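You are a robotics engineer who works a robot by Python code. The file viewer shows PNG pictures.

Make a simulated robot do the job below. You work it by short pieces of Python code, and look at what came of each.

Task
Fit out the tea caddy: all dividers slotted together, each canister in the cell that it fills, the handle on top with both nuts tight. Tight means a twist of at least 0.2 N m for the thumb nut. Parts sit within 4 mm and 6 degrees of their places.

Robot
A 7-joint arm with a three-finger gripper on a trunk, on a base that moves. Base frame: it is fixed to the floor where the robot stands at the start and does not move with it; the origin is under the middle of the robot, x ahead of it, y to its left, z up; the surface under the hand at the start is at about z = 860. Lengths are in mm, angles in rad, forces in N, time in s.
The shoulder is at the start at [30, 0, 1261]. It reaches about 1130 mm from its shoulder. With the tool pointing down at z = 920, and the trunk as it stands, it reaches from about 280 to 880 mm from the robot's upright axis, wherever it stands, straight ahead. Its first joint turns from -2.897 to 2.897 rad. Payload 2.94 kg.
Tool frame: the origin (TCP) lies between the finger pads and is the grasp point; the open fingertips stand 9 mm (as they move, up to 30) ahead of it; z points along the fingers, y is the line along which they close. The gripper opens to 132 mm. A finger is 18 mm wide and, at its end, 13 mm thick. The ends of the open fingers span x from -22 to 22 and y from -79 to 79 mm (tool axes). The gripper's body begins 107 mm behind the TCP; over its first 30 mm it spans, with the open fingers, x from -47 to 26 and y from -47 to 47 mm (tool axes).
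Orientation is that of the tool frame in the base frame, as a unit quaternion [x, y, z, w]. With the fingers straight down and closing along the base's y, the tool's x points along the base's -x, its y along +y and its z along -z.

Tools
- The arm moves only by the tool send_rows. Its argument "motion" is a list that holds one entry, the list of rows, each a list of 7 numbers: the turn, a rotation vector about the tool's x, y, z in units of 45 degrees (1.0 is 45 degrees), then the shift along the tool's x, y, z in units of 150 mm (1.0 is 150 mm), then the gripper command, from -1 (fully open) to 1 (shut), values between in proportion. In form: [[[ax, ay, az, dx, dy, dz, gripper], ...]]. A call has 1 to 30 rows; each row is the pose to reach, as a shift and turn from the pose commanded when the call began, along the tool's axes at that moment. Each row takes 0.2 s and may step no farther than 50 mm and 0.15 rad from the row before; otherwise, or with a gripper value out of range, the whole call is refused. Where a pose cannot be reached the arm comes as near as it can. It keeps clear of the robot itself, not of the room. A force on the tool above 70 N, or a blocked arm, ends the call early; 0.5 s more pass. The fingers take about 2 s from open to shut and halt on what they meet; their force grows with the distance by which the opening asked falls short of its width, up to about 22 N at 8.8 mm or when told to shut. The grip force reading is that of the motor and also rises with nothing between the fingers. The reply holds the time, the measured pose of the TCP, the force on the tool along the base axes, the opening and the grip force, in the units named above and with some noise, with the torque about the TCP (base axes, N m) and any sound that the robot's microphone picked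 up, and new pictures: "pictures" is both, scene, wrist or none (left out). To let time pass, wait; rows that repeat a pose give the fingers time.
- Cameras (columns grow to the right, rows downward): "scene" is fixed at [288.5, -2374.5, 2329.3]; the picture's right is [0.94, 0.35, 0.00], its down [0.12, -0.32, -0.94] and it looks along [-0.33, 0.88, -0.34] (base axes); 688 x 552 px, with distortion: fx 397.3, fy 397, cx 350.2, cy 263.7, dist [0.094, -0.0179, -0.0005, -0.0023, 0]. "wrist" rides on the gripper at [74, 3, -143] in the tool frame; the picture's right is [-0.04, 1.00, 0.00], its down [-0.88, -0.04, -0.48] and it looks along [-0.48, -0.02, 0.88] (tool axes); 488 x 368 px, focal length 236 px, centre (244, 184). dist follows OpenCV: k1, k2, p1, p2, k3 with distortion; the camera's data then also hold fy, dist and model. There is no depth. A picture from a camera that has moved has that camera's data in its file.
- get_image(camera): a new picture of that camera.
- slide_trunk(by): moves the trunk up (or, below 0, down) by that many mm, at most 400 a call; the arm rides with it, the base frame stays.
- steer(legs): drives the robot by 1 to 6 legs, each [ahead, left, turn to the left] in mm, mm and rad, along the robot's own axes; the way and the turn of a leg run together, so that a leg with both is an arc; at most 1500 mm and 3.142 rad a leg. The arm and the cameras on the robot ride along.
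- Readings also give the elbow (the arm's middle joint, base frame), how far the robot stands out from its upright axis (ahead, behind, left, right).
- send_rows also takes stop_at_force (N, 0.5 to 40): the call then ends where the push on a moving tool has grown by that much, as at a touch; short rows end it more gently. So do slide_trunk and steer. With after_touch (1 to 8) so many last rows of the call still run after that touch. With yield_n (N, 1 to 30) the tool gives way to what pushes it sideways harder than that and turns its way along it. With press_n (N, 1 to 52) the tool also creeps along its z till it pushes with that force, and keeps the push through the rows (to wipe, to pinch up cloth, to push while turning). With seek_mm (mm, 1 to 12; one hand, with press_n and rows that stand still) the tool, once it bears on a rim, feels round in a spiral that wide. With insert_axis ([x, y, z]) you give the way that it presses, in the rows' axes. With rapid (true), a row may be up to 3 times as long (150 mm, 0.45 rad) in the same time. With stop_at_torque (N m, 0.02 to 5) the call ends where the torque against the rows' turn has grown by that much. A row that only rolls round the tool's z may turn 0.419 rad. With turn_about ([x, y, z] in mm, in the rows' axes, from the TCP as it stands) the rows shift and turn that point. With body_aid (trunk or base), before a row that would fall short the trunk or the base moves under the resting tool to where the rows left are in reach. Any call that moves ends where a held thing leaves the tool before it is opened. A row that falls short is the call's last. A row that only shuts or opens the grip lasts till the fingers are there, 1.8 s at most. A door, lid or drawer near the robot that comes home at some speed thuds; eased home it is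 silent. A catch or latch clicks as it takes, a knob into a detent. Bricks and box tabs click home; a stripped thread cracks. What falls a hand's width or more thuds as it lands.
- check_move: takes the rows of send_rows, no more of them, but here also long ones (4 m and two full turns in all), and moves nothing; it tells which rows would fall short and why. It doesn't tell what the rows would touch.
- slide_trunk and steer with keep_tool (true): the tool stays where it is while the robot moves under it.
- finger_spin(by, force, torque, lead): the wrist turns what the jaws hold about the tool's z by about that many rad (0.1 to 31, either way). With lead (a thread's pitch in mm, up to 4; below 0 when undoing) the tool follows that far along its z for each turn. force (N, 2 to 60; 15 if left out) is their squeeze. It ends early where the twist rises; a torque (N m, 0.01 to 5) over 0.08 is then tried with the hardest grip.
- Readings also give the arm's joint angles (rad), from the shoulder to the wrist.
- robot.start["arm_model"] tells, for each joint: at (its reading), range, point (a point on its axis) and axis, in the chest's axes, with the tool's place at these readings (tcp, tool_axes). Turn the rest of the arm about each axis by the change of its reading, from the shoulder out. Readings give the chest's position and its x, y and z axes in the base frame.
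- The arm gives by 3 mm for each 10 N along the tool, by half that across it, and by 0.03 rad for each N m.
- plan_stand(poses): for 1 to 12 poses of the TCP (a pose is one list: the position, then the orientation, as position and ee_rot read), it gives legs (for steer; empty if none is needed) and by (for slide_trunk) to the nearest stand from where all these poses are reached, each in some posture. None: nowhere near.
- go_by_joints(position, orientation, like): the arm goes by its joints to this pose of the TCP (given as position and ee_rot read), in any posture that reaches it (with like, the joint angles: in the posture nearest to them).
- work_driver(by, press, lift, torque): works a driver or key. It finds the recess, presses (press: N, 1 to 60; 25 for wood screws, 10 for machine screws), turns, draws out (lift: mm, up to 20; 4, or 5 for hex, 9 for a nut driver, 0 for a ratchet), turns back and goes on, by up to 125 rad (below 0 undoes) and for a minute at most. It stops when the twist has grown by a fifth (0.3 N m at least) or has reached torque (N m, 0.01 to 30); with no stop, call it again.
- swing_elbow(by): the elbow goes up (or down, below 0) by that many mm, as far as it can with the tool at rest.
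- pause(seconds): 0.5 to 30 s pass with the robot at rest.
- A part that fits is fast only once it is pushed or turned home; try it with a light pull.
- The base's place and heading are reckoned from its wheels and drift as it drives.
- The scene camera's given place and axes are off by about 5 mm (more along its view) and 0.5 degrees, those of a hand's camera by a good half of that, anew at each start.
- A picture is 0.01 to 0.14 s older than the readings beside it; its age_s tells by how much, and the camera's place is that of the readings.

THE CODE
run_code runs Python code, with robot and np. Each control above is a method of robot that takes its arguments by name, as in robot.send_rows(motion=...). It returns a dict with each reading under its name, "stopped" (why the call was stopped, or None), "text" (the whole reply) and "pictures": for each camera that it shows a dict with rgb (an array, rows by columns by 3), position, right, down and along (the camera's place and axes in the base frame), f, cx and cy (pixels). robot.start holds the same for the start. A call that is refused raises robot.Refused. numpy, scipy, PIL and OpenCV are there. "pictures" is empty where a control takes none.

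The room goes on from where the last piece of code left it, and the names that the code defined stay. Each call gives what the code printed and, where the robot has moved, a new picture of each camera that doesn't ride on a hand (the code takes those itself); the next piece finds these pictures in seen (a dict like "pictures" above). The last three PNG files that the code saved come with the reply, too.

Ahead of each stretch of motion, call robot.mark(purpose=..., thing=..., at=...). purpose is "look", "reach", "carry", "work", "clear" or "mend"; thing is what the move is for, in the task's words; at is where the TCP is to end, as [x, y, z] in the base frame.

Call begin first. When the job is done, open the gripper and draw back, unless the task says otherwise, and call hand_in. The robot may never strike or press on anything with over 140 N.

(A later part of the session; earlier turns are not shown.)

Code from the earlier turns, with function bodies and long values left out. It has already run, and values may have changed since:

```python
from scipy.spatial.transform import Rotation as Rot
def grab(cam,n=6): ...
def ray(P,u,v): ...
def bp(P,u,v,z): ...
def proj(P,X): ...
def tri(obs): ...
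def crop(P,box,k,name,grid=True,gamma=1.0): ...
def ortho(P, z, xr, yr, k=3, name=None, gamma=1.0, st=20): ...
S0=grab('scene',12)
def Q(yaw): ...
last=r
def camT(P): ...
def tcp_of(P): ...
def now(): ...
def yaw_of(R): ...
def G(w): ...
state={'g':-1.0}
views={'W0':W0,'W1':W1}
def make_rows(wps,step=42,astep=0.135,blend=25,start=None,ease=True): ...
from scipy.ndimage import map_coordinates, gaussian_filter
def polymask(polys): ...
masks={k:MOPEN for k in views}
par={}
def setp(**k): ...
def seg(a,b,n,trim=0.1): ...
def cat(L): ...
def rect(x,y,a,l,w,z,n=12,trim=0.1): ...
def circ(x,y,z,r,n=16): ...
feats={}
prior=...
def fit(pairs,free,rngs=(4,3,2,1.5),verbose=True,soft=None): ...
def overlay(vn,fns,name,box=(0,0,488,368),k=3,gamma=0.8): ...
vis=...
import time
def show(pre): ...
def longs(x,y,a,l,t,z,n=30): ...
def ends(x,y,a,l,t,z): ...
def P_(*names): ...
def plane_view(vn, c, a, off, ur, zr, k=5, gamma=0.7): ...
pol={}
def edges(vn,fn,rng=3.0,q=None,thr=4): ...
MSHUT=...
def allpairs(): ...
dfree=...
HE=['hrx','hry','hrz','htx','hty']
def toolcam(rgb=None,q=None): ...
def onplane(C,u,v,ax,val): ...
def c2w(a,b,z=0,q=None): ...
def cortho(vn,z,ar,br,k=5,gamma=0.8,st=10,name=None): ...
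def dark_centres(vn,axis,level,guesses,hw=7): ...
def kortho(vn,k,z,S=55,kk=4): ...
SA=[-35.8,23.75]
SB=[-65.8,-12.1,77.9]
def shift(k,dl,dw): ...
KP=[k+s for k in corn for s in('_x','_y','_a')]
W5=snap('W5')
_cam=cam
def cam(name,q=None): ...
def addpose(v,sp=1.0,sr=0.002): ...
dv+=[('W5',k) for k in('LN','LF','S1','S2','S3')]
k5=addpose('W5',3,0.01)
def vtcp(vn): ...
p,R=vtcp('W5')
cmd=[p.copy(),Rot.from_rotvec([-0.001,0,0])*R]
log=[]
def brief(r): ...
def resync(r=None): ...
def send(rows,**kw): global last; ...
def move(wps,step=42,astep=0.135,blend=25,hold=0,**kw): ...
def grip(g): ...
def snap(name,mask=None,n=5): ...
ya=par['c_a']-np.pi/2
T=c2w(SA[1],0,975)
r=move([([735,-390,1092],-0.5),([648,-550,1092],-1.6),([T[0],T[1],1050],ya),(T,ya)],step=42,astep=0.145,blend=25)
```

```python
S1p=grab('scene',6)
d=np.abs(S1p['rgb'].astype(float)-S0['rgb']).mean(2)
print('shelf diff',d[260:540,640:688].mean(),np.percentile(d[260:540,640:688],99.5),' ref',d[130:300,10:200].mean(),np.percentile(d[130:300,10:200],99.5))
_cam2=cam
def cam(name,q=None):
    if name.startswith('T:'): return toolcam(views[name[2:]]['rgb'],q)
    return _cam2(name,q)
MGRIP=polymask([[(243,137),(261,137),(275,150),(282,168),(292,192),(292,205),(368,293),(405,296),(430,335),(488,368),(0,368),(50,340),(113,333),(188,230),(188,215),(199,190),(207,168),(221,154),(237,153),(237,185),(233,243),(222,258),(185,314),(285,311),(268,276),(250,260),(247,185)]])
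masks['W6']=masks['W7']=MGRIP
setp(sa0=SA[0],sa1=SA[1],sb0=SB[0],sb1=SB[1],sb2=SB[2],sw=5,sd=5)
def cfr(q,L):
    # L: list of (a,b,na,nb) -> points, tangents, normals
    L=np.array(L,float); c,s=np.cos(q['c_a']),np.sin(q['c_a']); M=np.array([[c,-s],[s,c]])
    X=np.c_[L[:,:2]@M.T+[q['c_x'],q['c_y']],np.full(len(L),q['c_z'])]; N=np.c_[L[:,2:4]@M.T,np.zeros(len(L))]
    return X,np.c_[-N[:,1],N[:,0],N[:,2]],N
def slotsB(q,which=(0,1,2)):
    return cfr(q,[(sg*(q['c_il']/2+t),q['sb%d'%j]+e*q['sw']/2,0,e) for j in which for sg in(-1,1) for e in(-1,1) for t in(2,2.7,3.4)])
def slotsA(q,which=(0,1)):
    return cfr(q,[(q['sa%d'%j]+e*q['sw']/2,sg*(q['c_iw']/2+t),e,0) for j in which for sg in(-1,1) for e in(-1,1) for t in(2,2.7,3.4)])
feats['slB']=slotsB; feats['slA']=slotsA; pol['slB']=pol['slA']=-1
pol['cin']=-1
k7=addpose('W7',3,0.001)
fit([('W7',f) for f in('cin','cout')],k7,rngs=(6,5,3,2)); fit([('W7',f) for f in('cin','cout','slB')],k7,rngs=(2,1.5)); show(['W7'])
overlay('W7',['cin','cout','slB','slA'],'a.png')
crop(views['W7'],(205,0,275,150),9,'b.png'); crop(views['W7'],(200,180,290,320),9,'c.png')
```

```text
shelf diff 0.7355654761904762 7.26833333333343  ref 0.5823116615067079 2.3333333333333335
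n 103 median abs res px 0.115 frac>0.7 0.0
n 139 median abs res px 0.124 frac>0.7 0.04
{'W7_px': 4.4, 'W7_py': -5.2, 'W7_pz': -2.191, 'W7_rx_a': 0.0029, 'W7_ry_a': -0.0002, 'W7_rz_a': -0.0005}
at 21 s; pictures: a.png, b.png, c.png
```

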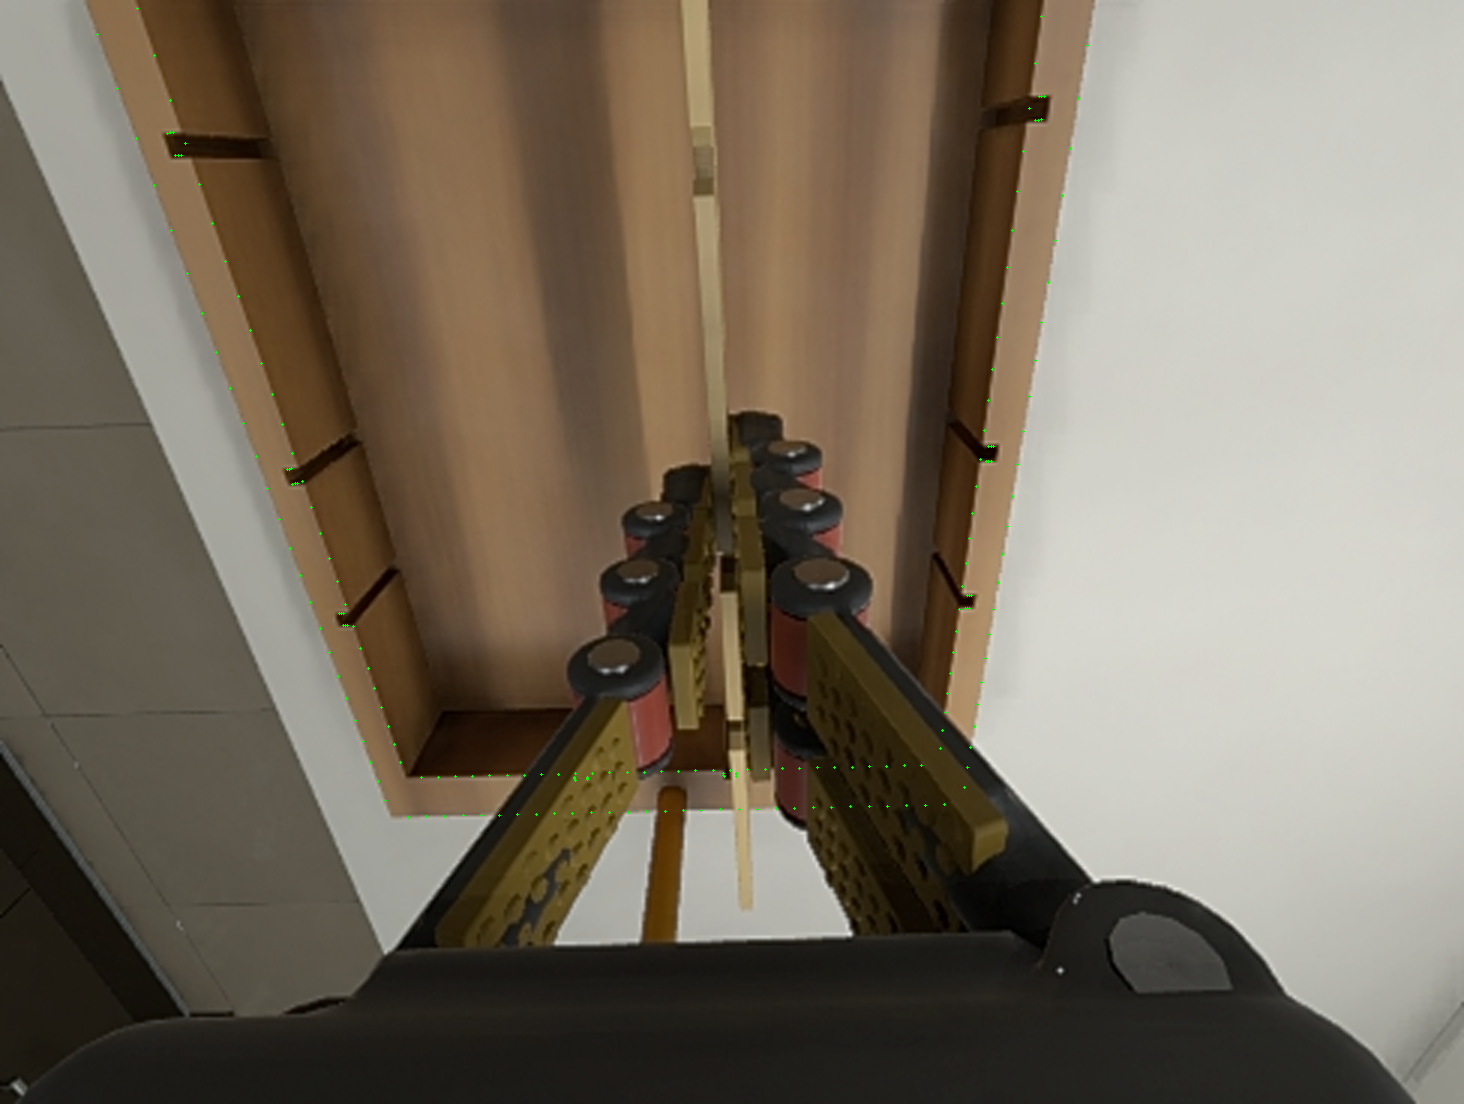

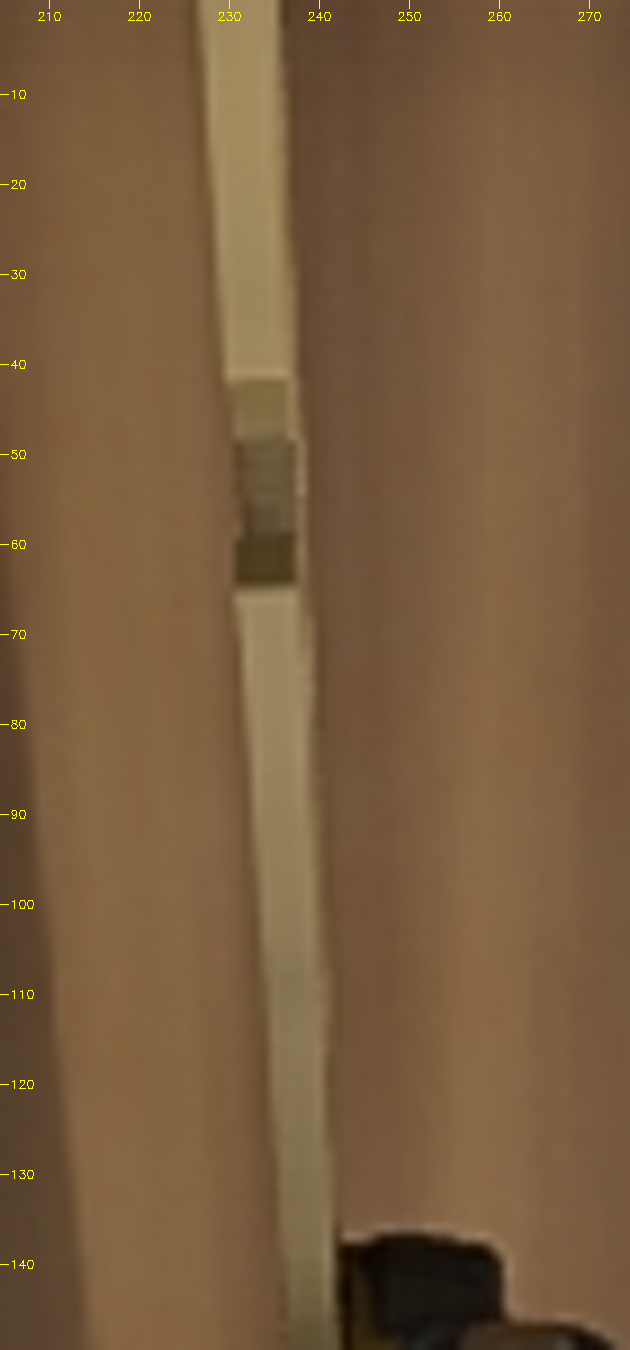

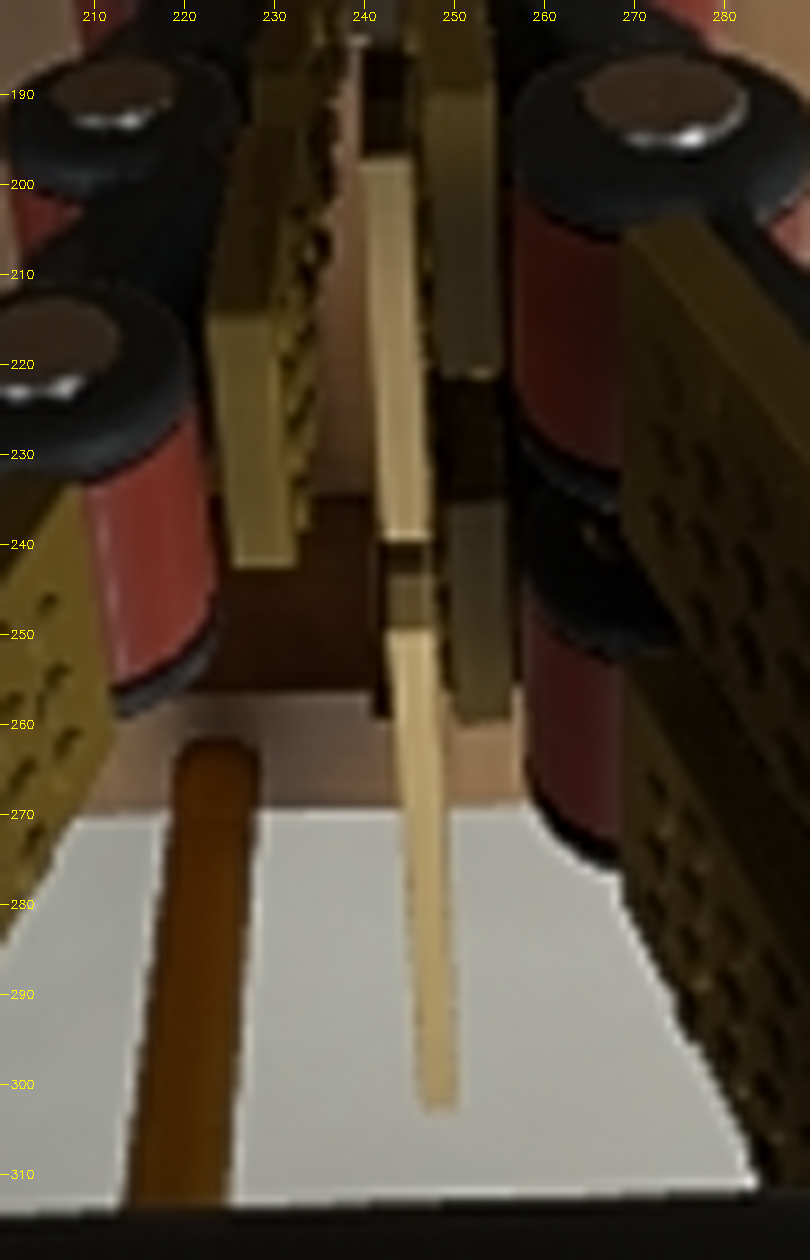

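```python
def fit(pairs,free,rngs=(4,3,2,1.5),verbose=True,iters=4,sig=0.35):
    free=list(dict.fromkeys(free))
    sc=np.array([1e-4 if (k.endswith('_a') or k.startswith('hr')) else 0.02 for k in free])
    for rng in rngs:
        obs=[(v,f,edges(v,f,rng)) for v,f in pairs]; obs=[o for o in obs if o[2] is not None]
        vs=set(o[0] for o in obs); fs=set(o[1] for o in obs)
        class Rec(dict):
            def __getitem__(s,k): s.used.add(k); return dict.__getitem__(s,k)
        dep={}
        for nm,fn in [(('v',v),lambda q,v=v:cam(v,q)) for v in vs]+[(('f',f),feats[f]) for f in fs]:
            q=Rec(par); q.used=set(); fn(q); dep[nm]=q.used
        def r1(o,C,X):
            e=o[2]; return ((proj(C,X[e[:,0].astype(int)])-e[:,1:3])*e[:,3:5]).sum(1)
        off=np.r_[0,np.cumsum([len(o[2]) for o in obs])]; w0=np.concatenate([o[2][:,5] for o in obs])
        for it in range(iters):
            Cs={v:cam(v,par) for v in vs}; Xs={f:feats[f](par)[0] for f in fs}
            R=[r1(o,Cs[o[0]],Xs[o[1]]) for o in obs]; r=np.concatenate(R); J=np.zeros((len(r),len(free)))
            for j,k in enumerate(free):
                q=dict(par); q[k]+=sc[j]
                C2={v:cam(v,q) for v in vs if k in dep[('v',v)]}; X2={f:feats[f](q)[0] for f in fs if k in dep[('f',f)]}
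                for i,o in enumerate(obs):
                    if o[0] in C2 or o[1] in X2: J[off[i]:off[i+1],j]=r1(o,C2.get(o[0],Cs[o[0]]),X2.get(o[1],Xs[o[1]]))-R[i]
            c=0.15*rng+0.1 if it else 0.5*rng
            w=w0**2/(1+(r/c)**2)/sig**2
            H=J.T@(J*w[:,None]); g=J.T@(w*r)
            for j,k in enumerate(free):
                if k in prior: H[j,j]+=(sc[j]/prior[k][1])**2; g[j]+=sc[j]*(par[k]-prior[k][0])/prior[k][1]**2
            H+=np.eye(len(free))*(0.02/20)**2
            dx=-np.linalg.solve(H,g)
            for j,k in enumerate(free): par[k]+=float(dx[j]*sc[j])
    global sd_; sd_=dict(zip(free,np.sqrt(np.diag(np.linalg.inv(H)))*sc))
    if verbose: print('n',len(r),'median abs res px',np.median(np.abs(r)).round(3),'frac>0.7',(np.abs(r)>0.7).mean().round(2))
    return {(o[0],o[1]):x for o,x in zip(obs,R)}
PV=[]
for v in('W0','W1','W2','W3','W4','W5','W6','W7'): PV+=addpose(v,1.0,0.0012)
k6=addpose('W6',1.0,0.0012)
fit([('W6',f) for f in('LF','S1','S2','S3','purple','purpleK','n2','n2h')],k6,rngs=(4,3,2))
vis['W6']=['purple']
base_pairs=allpairs()+[('W6',f) for f in('LF','S1','S2','S3','n2','n2h')]+[('W7',f) for f in('cin','cout','slB')]+[('W1','slA'),('W1','slB'),('W2','slB'),('W0','slB')]
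base_free=HE+P_('o_','kh','rknob','zlid','c_','n','h_','gap','sa','sb','sw')+KP+dfree+PV
t0=time.time(); R=fit(base_pairs,base_free,rngs=(2,1.5,1.2)); print(time.time()-t0)
show(['h','o_','kh','rk','z','c_','n','L','S','d_','gap','s'])
def showpose(vs):
    for v in vs: print(v,np.round([par[v+'_p'+a] for a in 'xyz'],1),np.round([par[v+'_r'+a+'_a'] for a in 'xyz'],4))
showpose(views); print({k:round(sd_[k],4) for k in HE})
```

```text
n 174 median abs res px 0.152 frac>0.7 0.03
n 3337 median abs res px 0.128 frac>0.7 0.04
4.244694948196411
{'hrx': -0.001, 'hry': 0.0012, 'hrz': 0.0013, 'htx': -0.1166, 'hty': 2.1163, 'htz': 0, 'o_x': -2.0926, 'o_y': -3.9938, 'o_a': 0.0074, 'zlid': 925.1, 'zknob': 942.1, 'rknob': 9.1, 'c_x': 614.6, 'c_y': -557.2, 'c_a': -0.0988, 'c_il': 209.5, 'c_iw': 280.8, 'c_ol': 233.2, 'c_ow': 324.6, 'c_z': 911.2, 'n1_x': 634.7, 'n1_y': -193.8, 'n2_x': 936.8, 'n2_y': -110.8, 'n_z': 876.8, 'n_r': 12.7, 'n_h': 3.1623, 'h_x': 764.4, 'h_y': -249.1, 'h_a': -0.0724, 'h_l': 332.4, 'h_w': 23.8, 'h_z': 875.3, 'h_d': 306.7, 'h_r': 3.7565, 'kh': 19.8, 'LN_x': 976.9, 'LN_y': -114.3, 'LN_a': 1.4928, 'LF_x': 1007.1, 'LF_y': -119.8, 'LF_a': 1.4778, 'L_l': 287.0, 'L_z': 897.8, 'd_t': 4.3, 'S_z': 908.4, 'S_l': 219.0, 'S1_x': 861.0, 'S1_y': -75.7, 'S1_a': -0.0718, 'S2_x': 861.0, 'S2_y': -50.6, 'S2_a': -0.0714, 'S3_x': 861.0, 'S3_y': -25.6, 'S3_a': -0.0717, 'gap': -0.5074, 'sa0': -35.6, 'sa1': 23.6, 'sb0': -65.3, 'sb1': -12.1, 'sb2': 77.0, 'sw': 5.4, 'sd': 5.0}
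W0 [-0.  -0.   0.8] [-0.0003 -0.0016  0.0001]
W1 [-1.   0.5 -0.4] [ 0.0011 -0.0003  0.0009]
W2 [-0.5 -0.3  1.1] [ 0.0001  0.0001 -0.0003]
W3 [ 0.2  1.2 -0.7] [-0.0005 -0.0002 -0.0001]
W4 [-1.1  0.3 -0.7] [-0.0011 -0.0001 -0.0003]
W5 [ 0.7 -0.4  0.9] [-0.0003 -0.0004 -0.    ]
W6 [ 0.8 -0.4  0.9] [-0.0002 -0.0006  0.0001]
W7 [ 0.9 -0.9 -1.9] [-0.0009 -0.0006 -0.0004]
{'hrx': np.float64(0.0006), 'hry': np.float64(0.0007), 'hrz': np.float64(0.0023), 'htx': np.float64(0.6061), 'hty': np.float64(0.5644)}
at 21 s; pictures: none, as the robot has not moved
```

```python
def held(q,L=287):
    # divider in tool frame: centre g_x, lateral g_y, yaw g_a, top z g_z, pitch gp_a
    n=60; u=np.linspace(-L/2+4,L/2-4,n)
    X=np.concatenate([np.c_[q['g_x']+u,q['g_y']+(q['g_x']+u)*q['g_a']+s*q['g_t']/2,q['g_z']+(q['g_x']+u)*q['gp_a']] for s in(-1,1)])
    N=np.concatenate([np.tile([0,s,0],(n,1)) for s in(-1,1)]).astype(float)
    return X,np.tile([1.,0,0],(2*n,1)),N
feats['held']=held; pol['held']=[.7,1,.7]
MHELD=np.zeros((368,488),np.uint8); MHELD[134:198]=1; MHELD[312:]=1; MHELD[238:272]=1
p6,R6=vtcp('W6'); print(p6,R6.as_matrix()[:,2])
A=R6.inv().apply(np.array([[976.9+s*140*np.cos(1.4928),-114.3+s*140*np.sin(1.4928),par['L_z']] for s in(-1,1)])-p6); print(A)
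setp(g_x=0,g_y=0,g_a=0,g_t=4.2,g_z=A[:,2].mean(),gp_a=(A[0,2]-A[1,2])/(A[0,0]-A[1,0]))
for v in('W6','W7'):
    masks['T:'+v]=MHELD
    R=fit([('T:'+v,'held')],['g_y','g_a','g_t'],rngs=(3,2,1.5)); show(['g_','gp'])
def vprofile(vn,pts):
    img=views[vn]['rgb'].astype(float); return np.stack([map_coordinates(img[...,c],[pts[:,1],pts[:,0]],order=1) for c in range(3)],-1)
def held_profile(vn,xr,step=0.1):
    xs=np.arange(xr[0],xr[1],step); TC=toolcam()
    pr=np.mean([vprofile(vn,proj(TC,np.c_[xs,par['g_y']+xs*par['g_a']+d,par['g_z']+xs*par['gp_a']])).mean(1) for d in(-.8,0,.8)],0)
    g=np.gradient(gaussian_filter(pr,3),step); pk=[i for i in range(1,len(g)-1) if abs(g[i])>=abs(g[i-1]) and abs(g[i])>abs(g[i+1]) and abs(g[i])>4]
    return [(round(float(xs[i]),1),round(float(g[i]))) for i in pk]
for v in('W6','W7'): print(v,held_profile(v,(60,95)),held_profile(v,(-160,0)))
overlay('T:W7',['held'],'a.png',(200,0,290,320),5)
print(vtcp('W7')[0],cmd[0])
```

```text
[ 978.23730137 -114.97338355  907.14471838] [-0.00140088 -0.00665966 -0.99997684]
[[ 139.36175499    1.79703987   10.29888774]
 [-140.63060012    0.95413376    8.40928781]]
n 57 median abs res px 0.168 frac>0.7 0.07
{'g_x': 0.0, 'g_y': 0.3684, 'g_a': -0.0053, 'g_t': 4.3, 'g_z': 9.4, 'gp_a': 0.0067}
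n 53 median abs res px 0.247 frac>0.7 0.21
{'g_x': 0.0, 'g_y': 0.6319, 'g_a': -0.0025, 'g_t': 4.3, 'g_z': 9.4, 'gp_a': 0.0067}
W6 [(70.1, -25), (73.0, -47), (75.8, -13), (77.1, -7), (78.1, 11), (79.1, -4), (81.7, 105)] [(-158.7, 37), (-156.9, -4), (-142.8, -11), (-72.2, -13), (-64.4, -5), (-61.0, 16), (-19.3, -17), (-7.8, 13)]
W7 [(70.1, -66), (73.2, 17), (74.7, 9), (78.5, 18), (81.6, 39)] [(-158.7, 67), (-156.9, -10), (-142.8, -11), (-72.2, -51), (-65.4, -32), (-61.1, 89), (-59.7, -10), (-20.9, 4), (-19.6, -53), (-13.7, -8), (-8.7, 29)]
[ 640.42061015 -567.59407847  972.17187055] [ 639.6609137  -562.82004909  975.        ]
at 21 s; pictures: a.png
```

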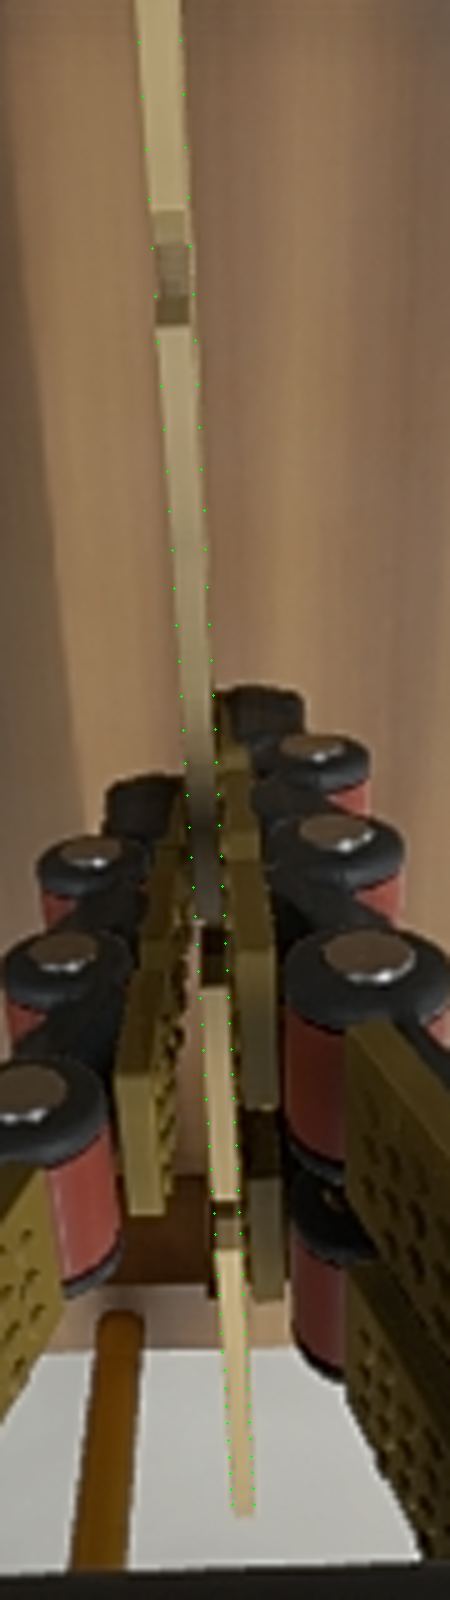

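```python
def heldL(q):
    X,T,N=held(q,q.get('g_L',287)); return X[:60],T[:60],N[:60]
feats['heldL']=heldL; pol['heldL']=[.5,1,.6]
setp(g_t=4.2,g_x=-1.3,g_L=287)
for v in('W6','W7'):
    R=fit([('T:'+v,'heldL')],['g_y','g_a'],rngs=(2,1.5)); show(['g_']); print(R[('T:'+v,'heldL')].round(2))
def w2c(X,q=None):
    q=q or par; c,s=np.cos(q['c_a']),np.sin(q['c_a']); X=np.atleast_2d(X); d=X[:,:2]-[q['c_x'],q['c_y']]
    return np.c_[d[:,0]*c+d[:,1]*s,-d[:,0]*s+d[:,1]*c,X[:,2]-q['c_z']]
def held_ends(vn,H=34,half=144.7):
    p,R=vtcp(vn); xs=np.array([par['g_x']+half,par['g_x']-half])
    X=np.c_[xs,par['g_y']+xs*par['g_a'],par['g_z']+xs*par['gp_a']]+H*np.array([-par['gp_a'],0,1])
    return w2c(R.apply(X)+p)
print(held_ends('W7').round(2),par['sa1'])
```

```text
n 27 median abs res px 0.129 frac>0.7 0.0
{'g_x': -1.3, 'g_y': 0.3271, 'g_a': -0.0039, 'g_t': 4.2, 'g_z': 9.4, 'g_L': 287.0}
[ 0.15  0.14 -0.3  -0.17 -0.04  0.13 -0.12  0.1   0.13 -0.15  0.07  0.13
 -0.17  0.05 -0.07  0.15 -0.09  0.15 -0.04  0.03  0.03 -0.22  0.26 -0.16
  0.08 -0.13  0.04]
n 24 median abs res px 0.213 frac>0.7 0.17
{'g_x': -1.3, 'g_y': 0.6463, 'g_a': -0.0035, 'g_t': 4.2, 'g_z': 9.4, 'g_L': 287.0}
[ 1.19  1.06  1.39 -0.45 -0.2   0.03 -0.04 -0.22  0.02  0.31  0.51  0.3
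 -0.03  0.36 -0.01  0.21 -0.02 -0.25  0.02  1.84 -0.02 -0.24  0.12 -0.1 ]
[[  25.64  135.38   16.7 ]
 [  28.87 -154.     18.52]] 23.55559760087264
at 21 s; pictures: none, as the robot has not moved
```

```python
setp(g_y=0.42,g_a=-0.0037)
CF=['cin','cout','slB']
def locate(vn,fs=None,rngs=(5,3,2,1.5),verbose=True):
    ks=addpose(vn,2.0,0.0012)
    fit([(vn,f) for f in (fs or CF)],ks,rngs=rngs,verbose=verbose)
    if verbose: showpose([vn])
def cdir(da,db,dz=0):
    c,s=np.cos(par['c_a']),np.sin(par['c_a']); return np.array([da*c-db*s,da*s+db*c,dz])
def div_err(vn,axis,slot,H,half):
    E=held_ends(vn,H,half); m=E.mean(0); d=E[0]-E[1]
    if axis=='b':   # divider runs along b
        d=d*np.sign(d[1]); e=np.array([slot-m[0],-m[1]]); th=np.arctan2(d[0],d[1])
    else:
        d=d*np.sign(d[0]); e=np.array([-m[0],slot-m[1]]); th=-np.arctan2(d[1],d[0])
    print('ends',E.round(2).tolist(),'need da,db',e.round(2),'dyaw %.4f'%th)
    return e,th,E[:,2]
def nudge(e,th,dz,step=10,**kw):
    return move([(cmd[0]+cdir(e[0],e[1],dz),Rot.from_euler('z',th)*cmd[1])],step=step,**kw)
e,th,h=div_err('W7','b',par['sa1'],34,144.7)
r=nudge(e,th,3.0-h.min())
snap('W8',MGRIP); locate('W8'); e,th,h=div_err('W8','b',par['sa1'],34,144.7)
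overlay('W8',CF+['slA'],'a.png'); crop(views['W8'],(200,220,290,320),9,'c.png')
```

```text
ends [[25.38, 135.38, 16.7], [28.67, -154.0, 18.52]] need da,db [-3.47  9.31] dyaw -0.0114
t 22.4 tcp [ 638.8 -556.8  960. ] -cmd [ 1.6 -3.6 -1.3] yaw -1.6719 zax [-0.0036  0.0018] rot-cmd [0.0018 0.0036 0.0056] F [-0.2, 0.1, 0.0] T [0.0, -0.04, -0.01] w 3.8 gf 20.2 stopped None
n 143 median abs res px 0.113 frac>0.7 0.0
W8 [ 0.3  1.  -0.6] [-0.0007 -0.0001  0.0012]
ends [[23.74, 145.83, 3.73], [24.5, -143.58, 5.49]] need da,db [-0.56 -1.13] dyaw -0.0026
at 22 s; pictures: scene, a.png, c.png
```

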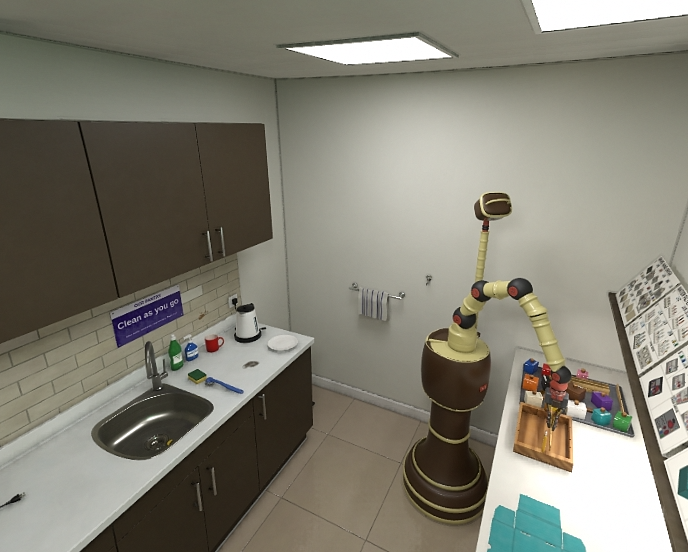

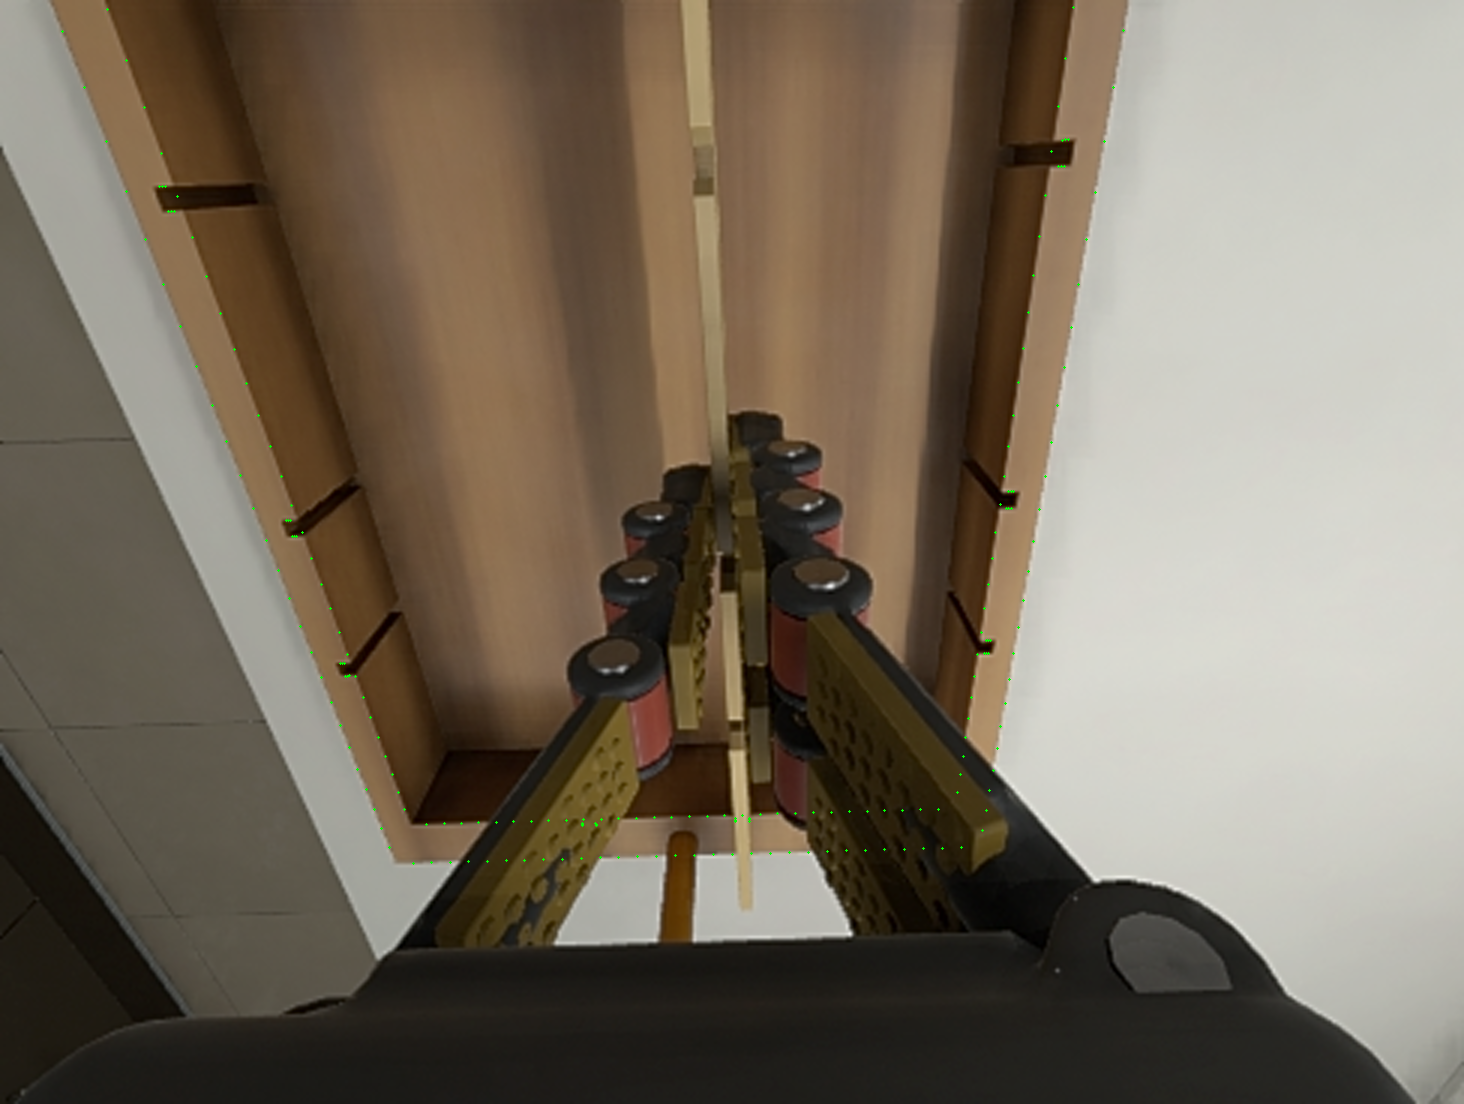

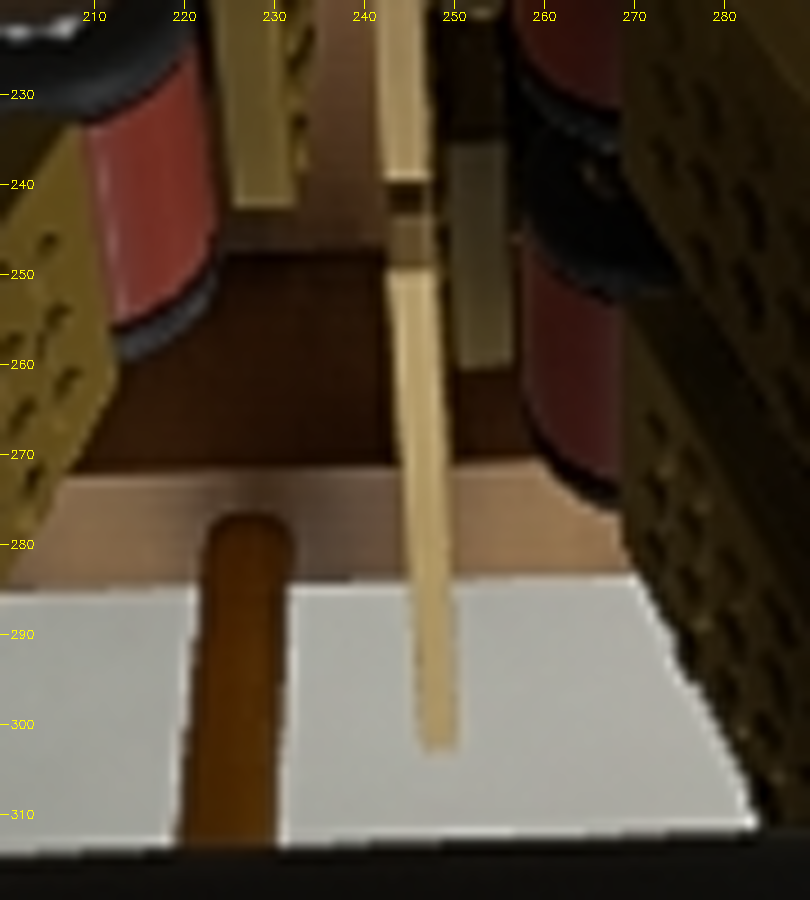

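```python
def rows_to(L,g=None):
    g=state['g'] if g is None else g
    return [list(map(float,np.r_[(cmd[1].inv()*R).as_rotvec()/(np.pi/4),cmd[1].inv().apply(np.array(p)-cmd[0])/150,g])) for p,R in L]
def enter(e,th,dzs,**kw):
    R=Rot.from_euler('z',th)*cmd[1]
    return send(rows_to([(cmd[0]+cdir(e[0],e[1],-d),R) for d in dzs]),**kw)
r=enter(e,th,[0.5,1.5,2.5,3.5,4.5,5.5,6.5,8,10],stop_at_force=2)
snap('W9',MGRIP); locate('W9'); e,th,h=div_err('W9','b',par['sa1'],34,144.7)
print(held_profile('W9',(60,95)),held_profile('W9',(-160,0)))
crop(views['W9'],(200,220,290,320),9,'c.png')
```

```text
t 24.5 tcp [ 637.2 -557.   954.3] -cmd [ 0.7 -2.8  3. ] yaw -1.6794 zax [-0.0056  0.0016] rot-cmd [0.0016 0.0056 0.0008] F [-0.5, 0.4, -1.3] T [-0.05, 0.01, 0.0] w 3.8 gf 20.8 stopped stopped in row 8: the force on the tool changed by as much as was asked; the commanded pose now lies on the row's line, as far along as the tool got
    ["stopped in row 8: the force on the tool changed by as much as was asked; the commanded pose now lies on the row's line, as far along as the tool got"]
n 143 median abs res px 0.087 frac>0.7 0.0
W9 [ 0.8 -0.3 -1.2] [-0.0005 -0.0001  0.0003]
ends [[23.54, 145.36, -1.96], [21.86, -144.04, -0.17]] need da,db [ 0.85 -0.66] dyaw 0.0058
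[(70.1, -73), (73.2, 21), (74.8, 6), (78.5, 21), (81.7, 39)] [(-158.7, 71), (-156.9, -10), (-144.2, -16), (-72.4, -43), (-65.4, -41), (-61.1, 81), (-59.7, -9), (-27.1, -4), (-20.9, 4), (-19.6, -54), (-13.7, -7), (-8.6, 18), (-4.4, -4)]
at 25 s; pictures: scene, c.png
```

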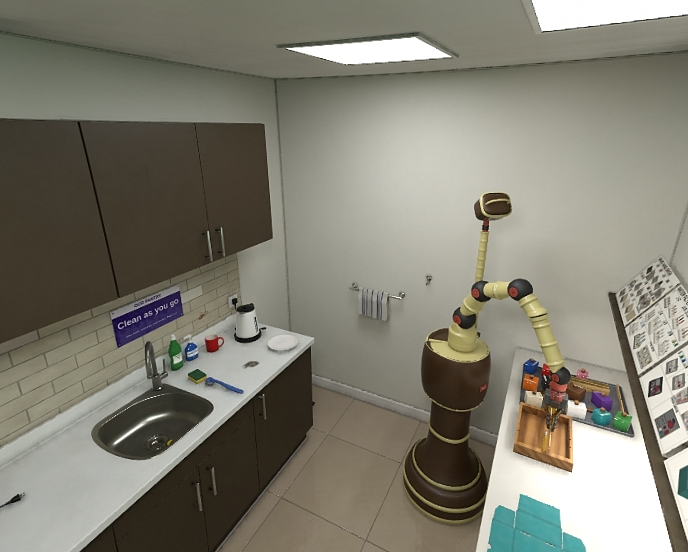

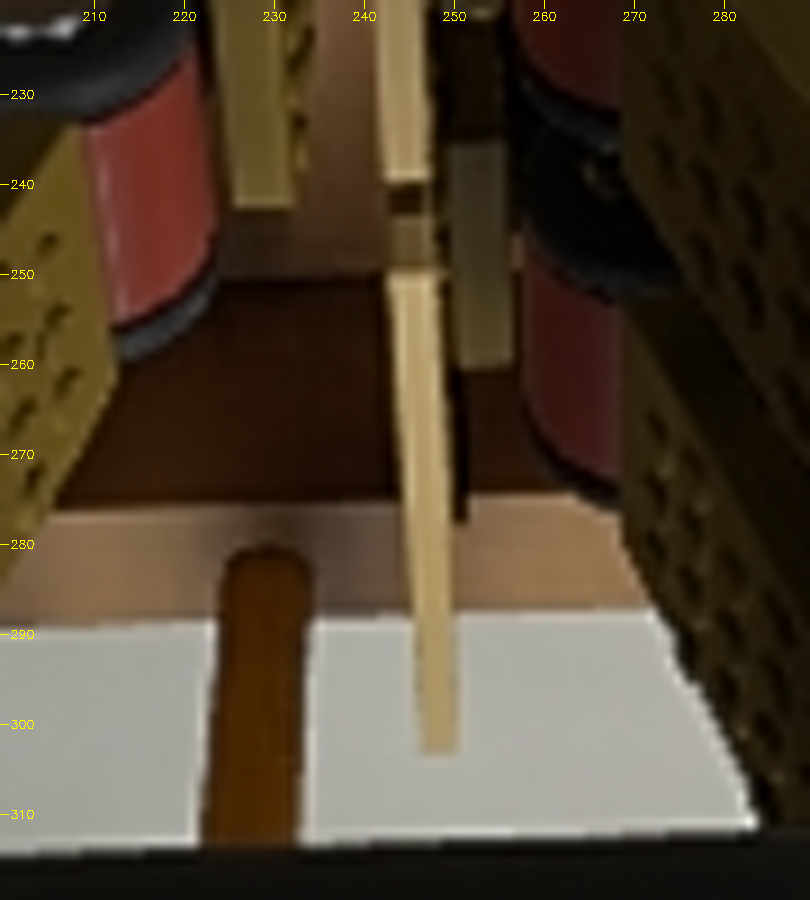

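```python
r=enter([0.85,-0.3],0.0058,[0,0,0])
snap('W10',MGRIP); locate('W10'); e,th,h=div_err('W10','b',par['sa1'],34,144.7)
print(held_profile('W10',(60,95)),held_profile('W10',(-160,0)))
crop(views['W10'],(200,220,290,320),9,'c.png')
```

```text
t 25.2 tcp [ 638.  -558.4  954.9] -cmd [-0.  -1.   0.6] yaw -1.6718 zax [0.0028 0.0063] rot-cmd [ 0.0047 -0.0083  0.0018] F [-0.6, -0.1, -0.8] T [0.0, 0.0, 0.0] w 3.8 gf 19.8 stopped None
    ['mean force: [0.22, 0.28, -0.31]']
n 143 median abs res px 0.101 frac>0.7 0.0
W10 [ 0.2  0.7 -2.7] [-0.0016  0.0004  0.0006]
ends [[23.2, 144.66, -1.54], [23.82, -144.75, -0.98]] need da,db [0.05 0.05] dyaw -0.0021
[(70.1, -68), (73.3, 18), (74.6, 5), (78.6, 21), (81.7, 38)] [(-158.7, 71), (-156.9, -10), (-144.2, -16), (-72.3, -41), (-65.4, -41), (-61.1, 81), (-59.7, -9), (-27.1, -4), (-19.6, -53), (-13.7, -7), (-8.7, 17)]
at 25 s; pictures: scene, c.png
```

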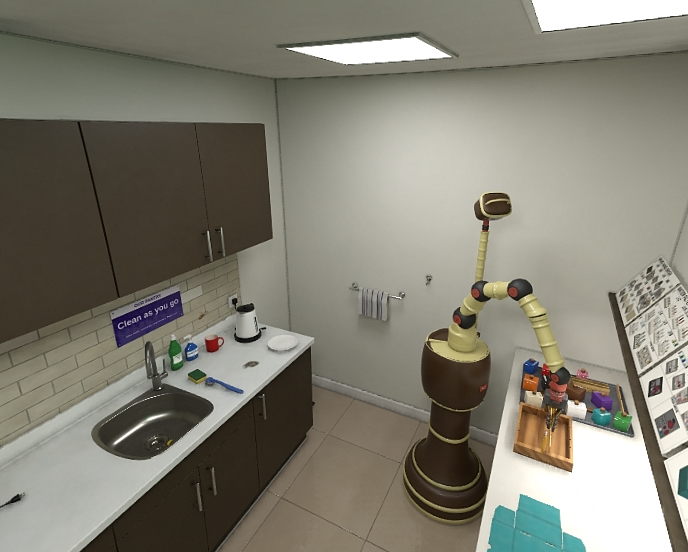

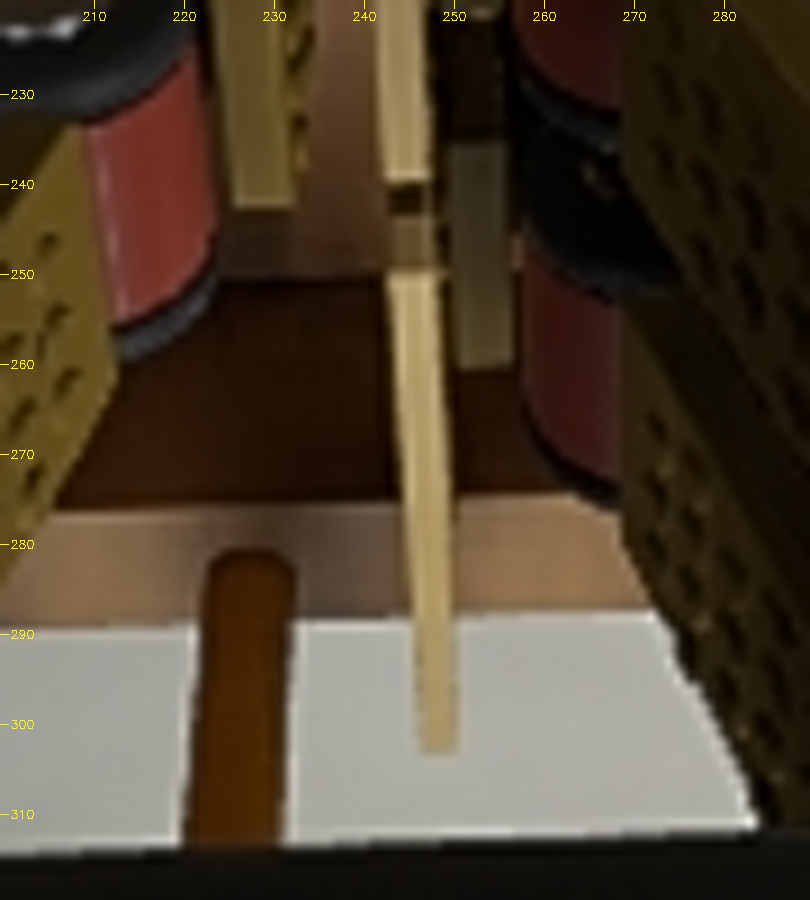

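```python
r=enter([0,0],0,[1.5,3,5,8,12,16,20,24,28,31,33,35,36.5,38,39.5],stop_at_force=4)
snap('W11',MGRIP); locate('W11'); e,th,h=div_err('W11','b',par['sa1'],34,144.7)
print(held_profile('W11',(60,95)),held_profile('W11',(-160,0)))
overlay('W11',CF,'a.png')
```

```text
t 28.5 tcp [ 637.1 -558.3  915.9] -cmd [-0.9 -0.9  1.1] yaw -1.6716 zax [-0.0042  0.0053] rot-cmd [ 0.0037 -0.0014  0.002 ] F [1.0, 0.1, 0.6] T [0.12, 0.0, -0.02] w 3.8 gf 20.1 stopped None
n 122 median abs res px 0.078 frac>0.7 0.01
W11 [ 0.3  1.3 -1.4] [-0.0009 -0.001  -0.0006]
ends [[22.81, 144.93, -40.18], [23.15, -144.48, -39.39]] need da,db [ 0.58 -0.22] dyaw -0.0012
[(70.1, -72), (73.3, 17), (74.7, 11), (78.6, 16), (81.7, 44)] [(-158.7, 46), (-155.4, -54), (-144.3, 54), (-138.1, 4), (-72.3, -45), (-65.4, -33), (-61.1, 85), (-59.7, -10), (-27.1, -4), (-19.6, -54), (-8.7, 26), (-7.6, -4)]
at 29 s; pictures: scene, a.png
```

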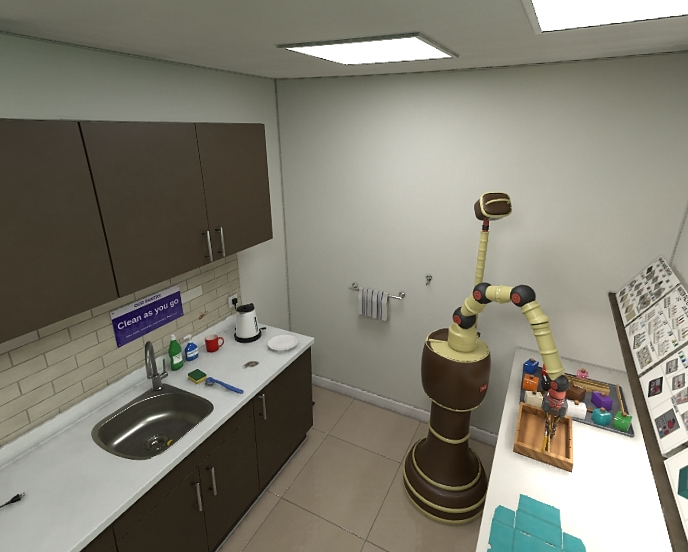

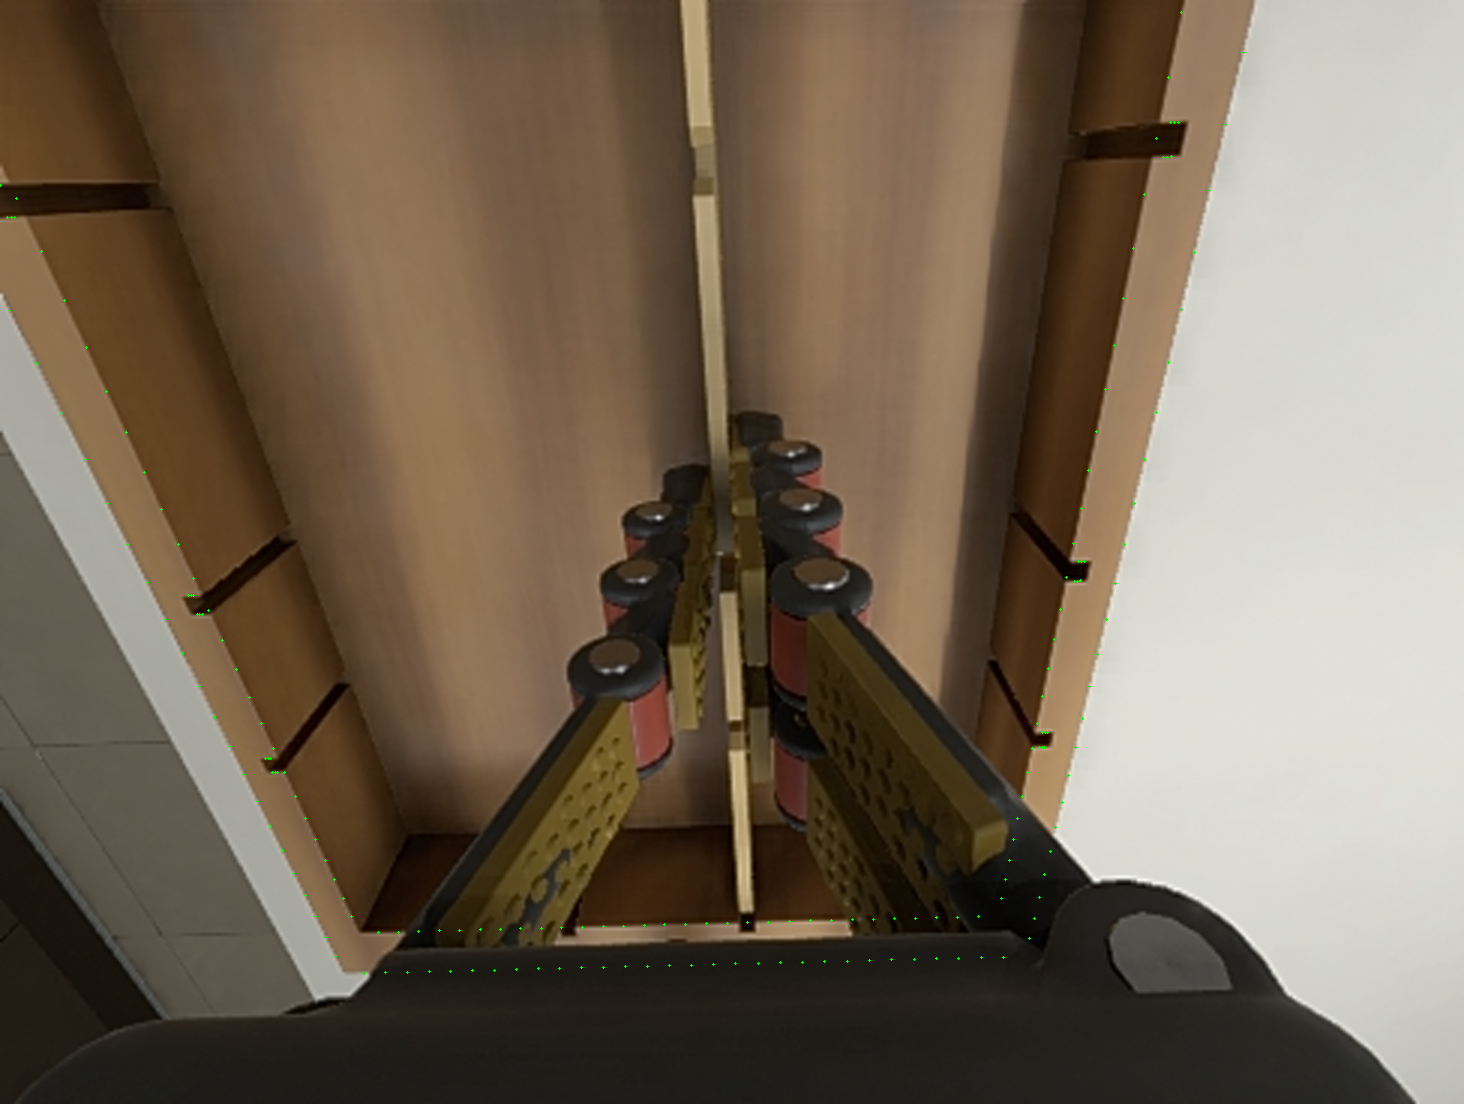

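```python
def QT(yaw,t,head=-0.09):
    return Rot.from_rotvec(-t*np.array([-np.sin(head),np.cos(head),0]))*Q(yaw)
robot.mark(purpose='clear',thing='long divider',at=[637,-558,990])
grip(G(18))
yl=par['LF_a']-np.pi
# notch-based centre of the far divider, from the earlier close picture
ortho(cam('W5'),par['L_z'],(990,1025),(-230,40),6,'b.png',st=10)
robot.mark(purpose='reach',thing='long divider',at=[1007,-119,907])
r=move([(cmd[0]+[0,0,80],cmd[1]),([800,-205,998],yl),([860,-118,965],yl),([985,-118,952],yl),([1007,-119,940],yl)],step=42,blend=25)
print(r['joint angles'],r['elbow'])
snap('W12',MSHUT); overlay('W12',['LF','S1','S2','S3','purple','purpleK','green','greenK','n2'],'a.png')
```

```text
t 29.3 tcp [ 637.8 -558.3  914.5] -cmd [-0.2 -0.9 -0.4] yaw -1.6725 zax [-0.0001  0.0021] rot-cmd [ 0.0005 -0.0055  0.0011] F [0.2, -0.1, 0.0] T [0.03, 0.01, -0.02] w 18.2 gf 0.1 stopped None
    ['mean force: [-0.08, 0.2, 0.5]']
t 34.4 tcp [1004.2 -117.8  939.7] -cmd [-2.8  1.2 -0.3] yaw -1.6640 zax [0.0026 0.0004] rot-cmd [ 0.0004 -0.0026 -0.0002] F [0.3, 0.1, -0.2] T [-0.03, 0.01, 0.0] w 18.2 gf 0.1 stopped None
[-0.663, 1.182, 0.159, 0.691, -0.002, 1.101, 1.789] [608.5, -166.7, 1361.9]
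at 34 s; pictures: scene, b.png, a.png
```

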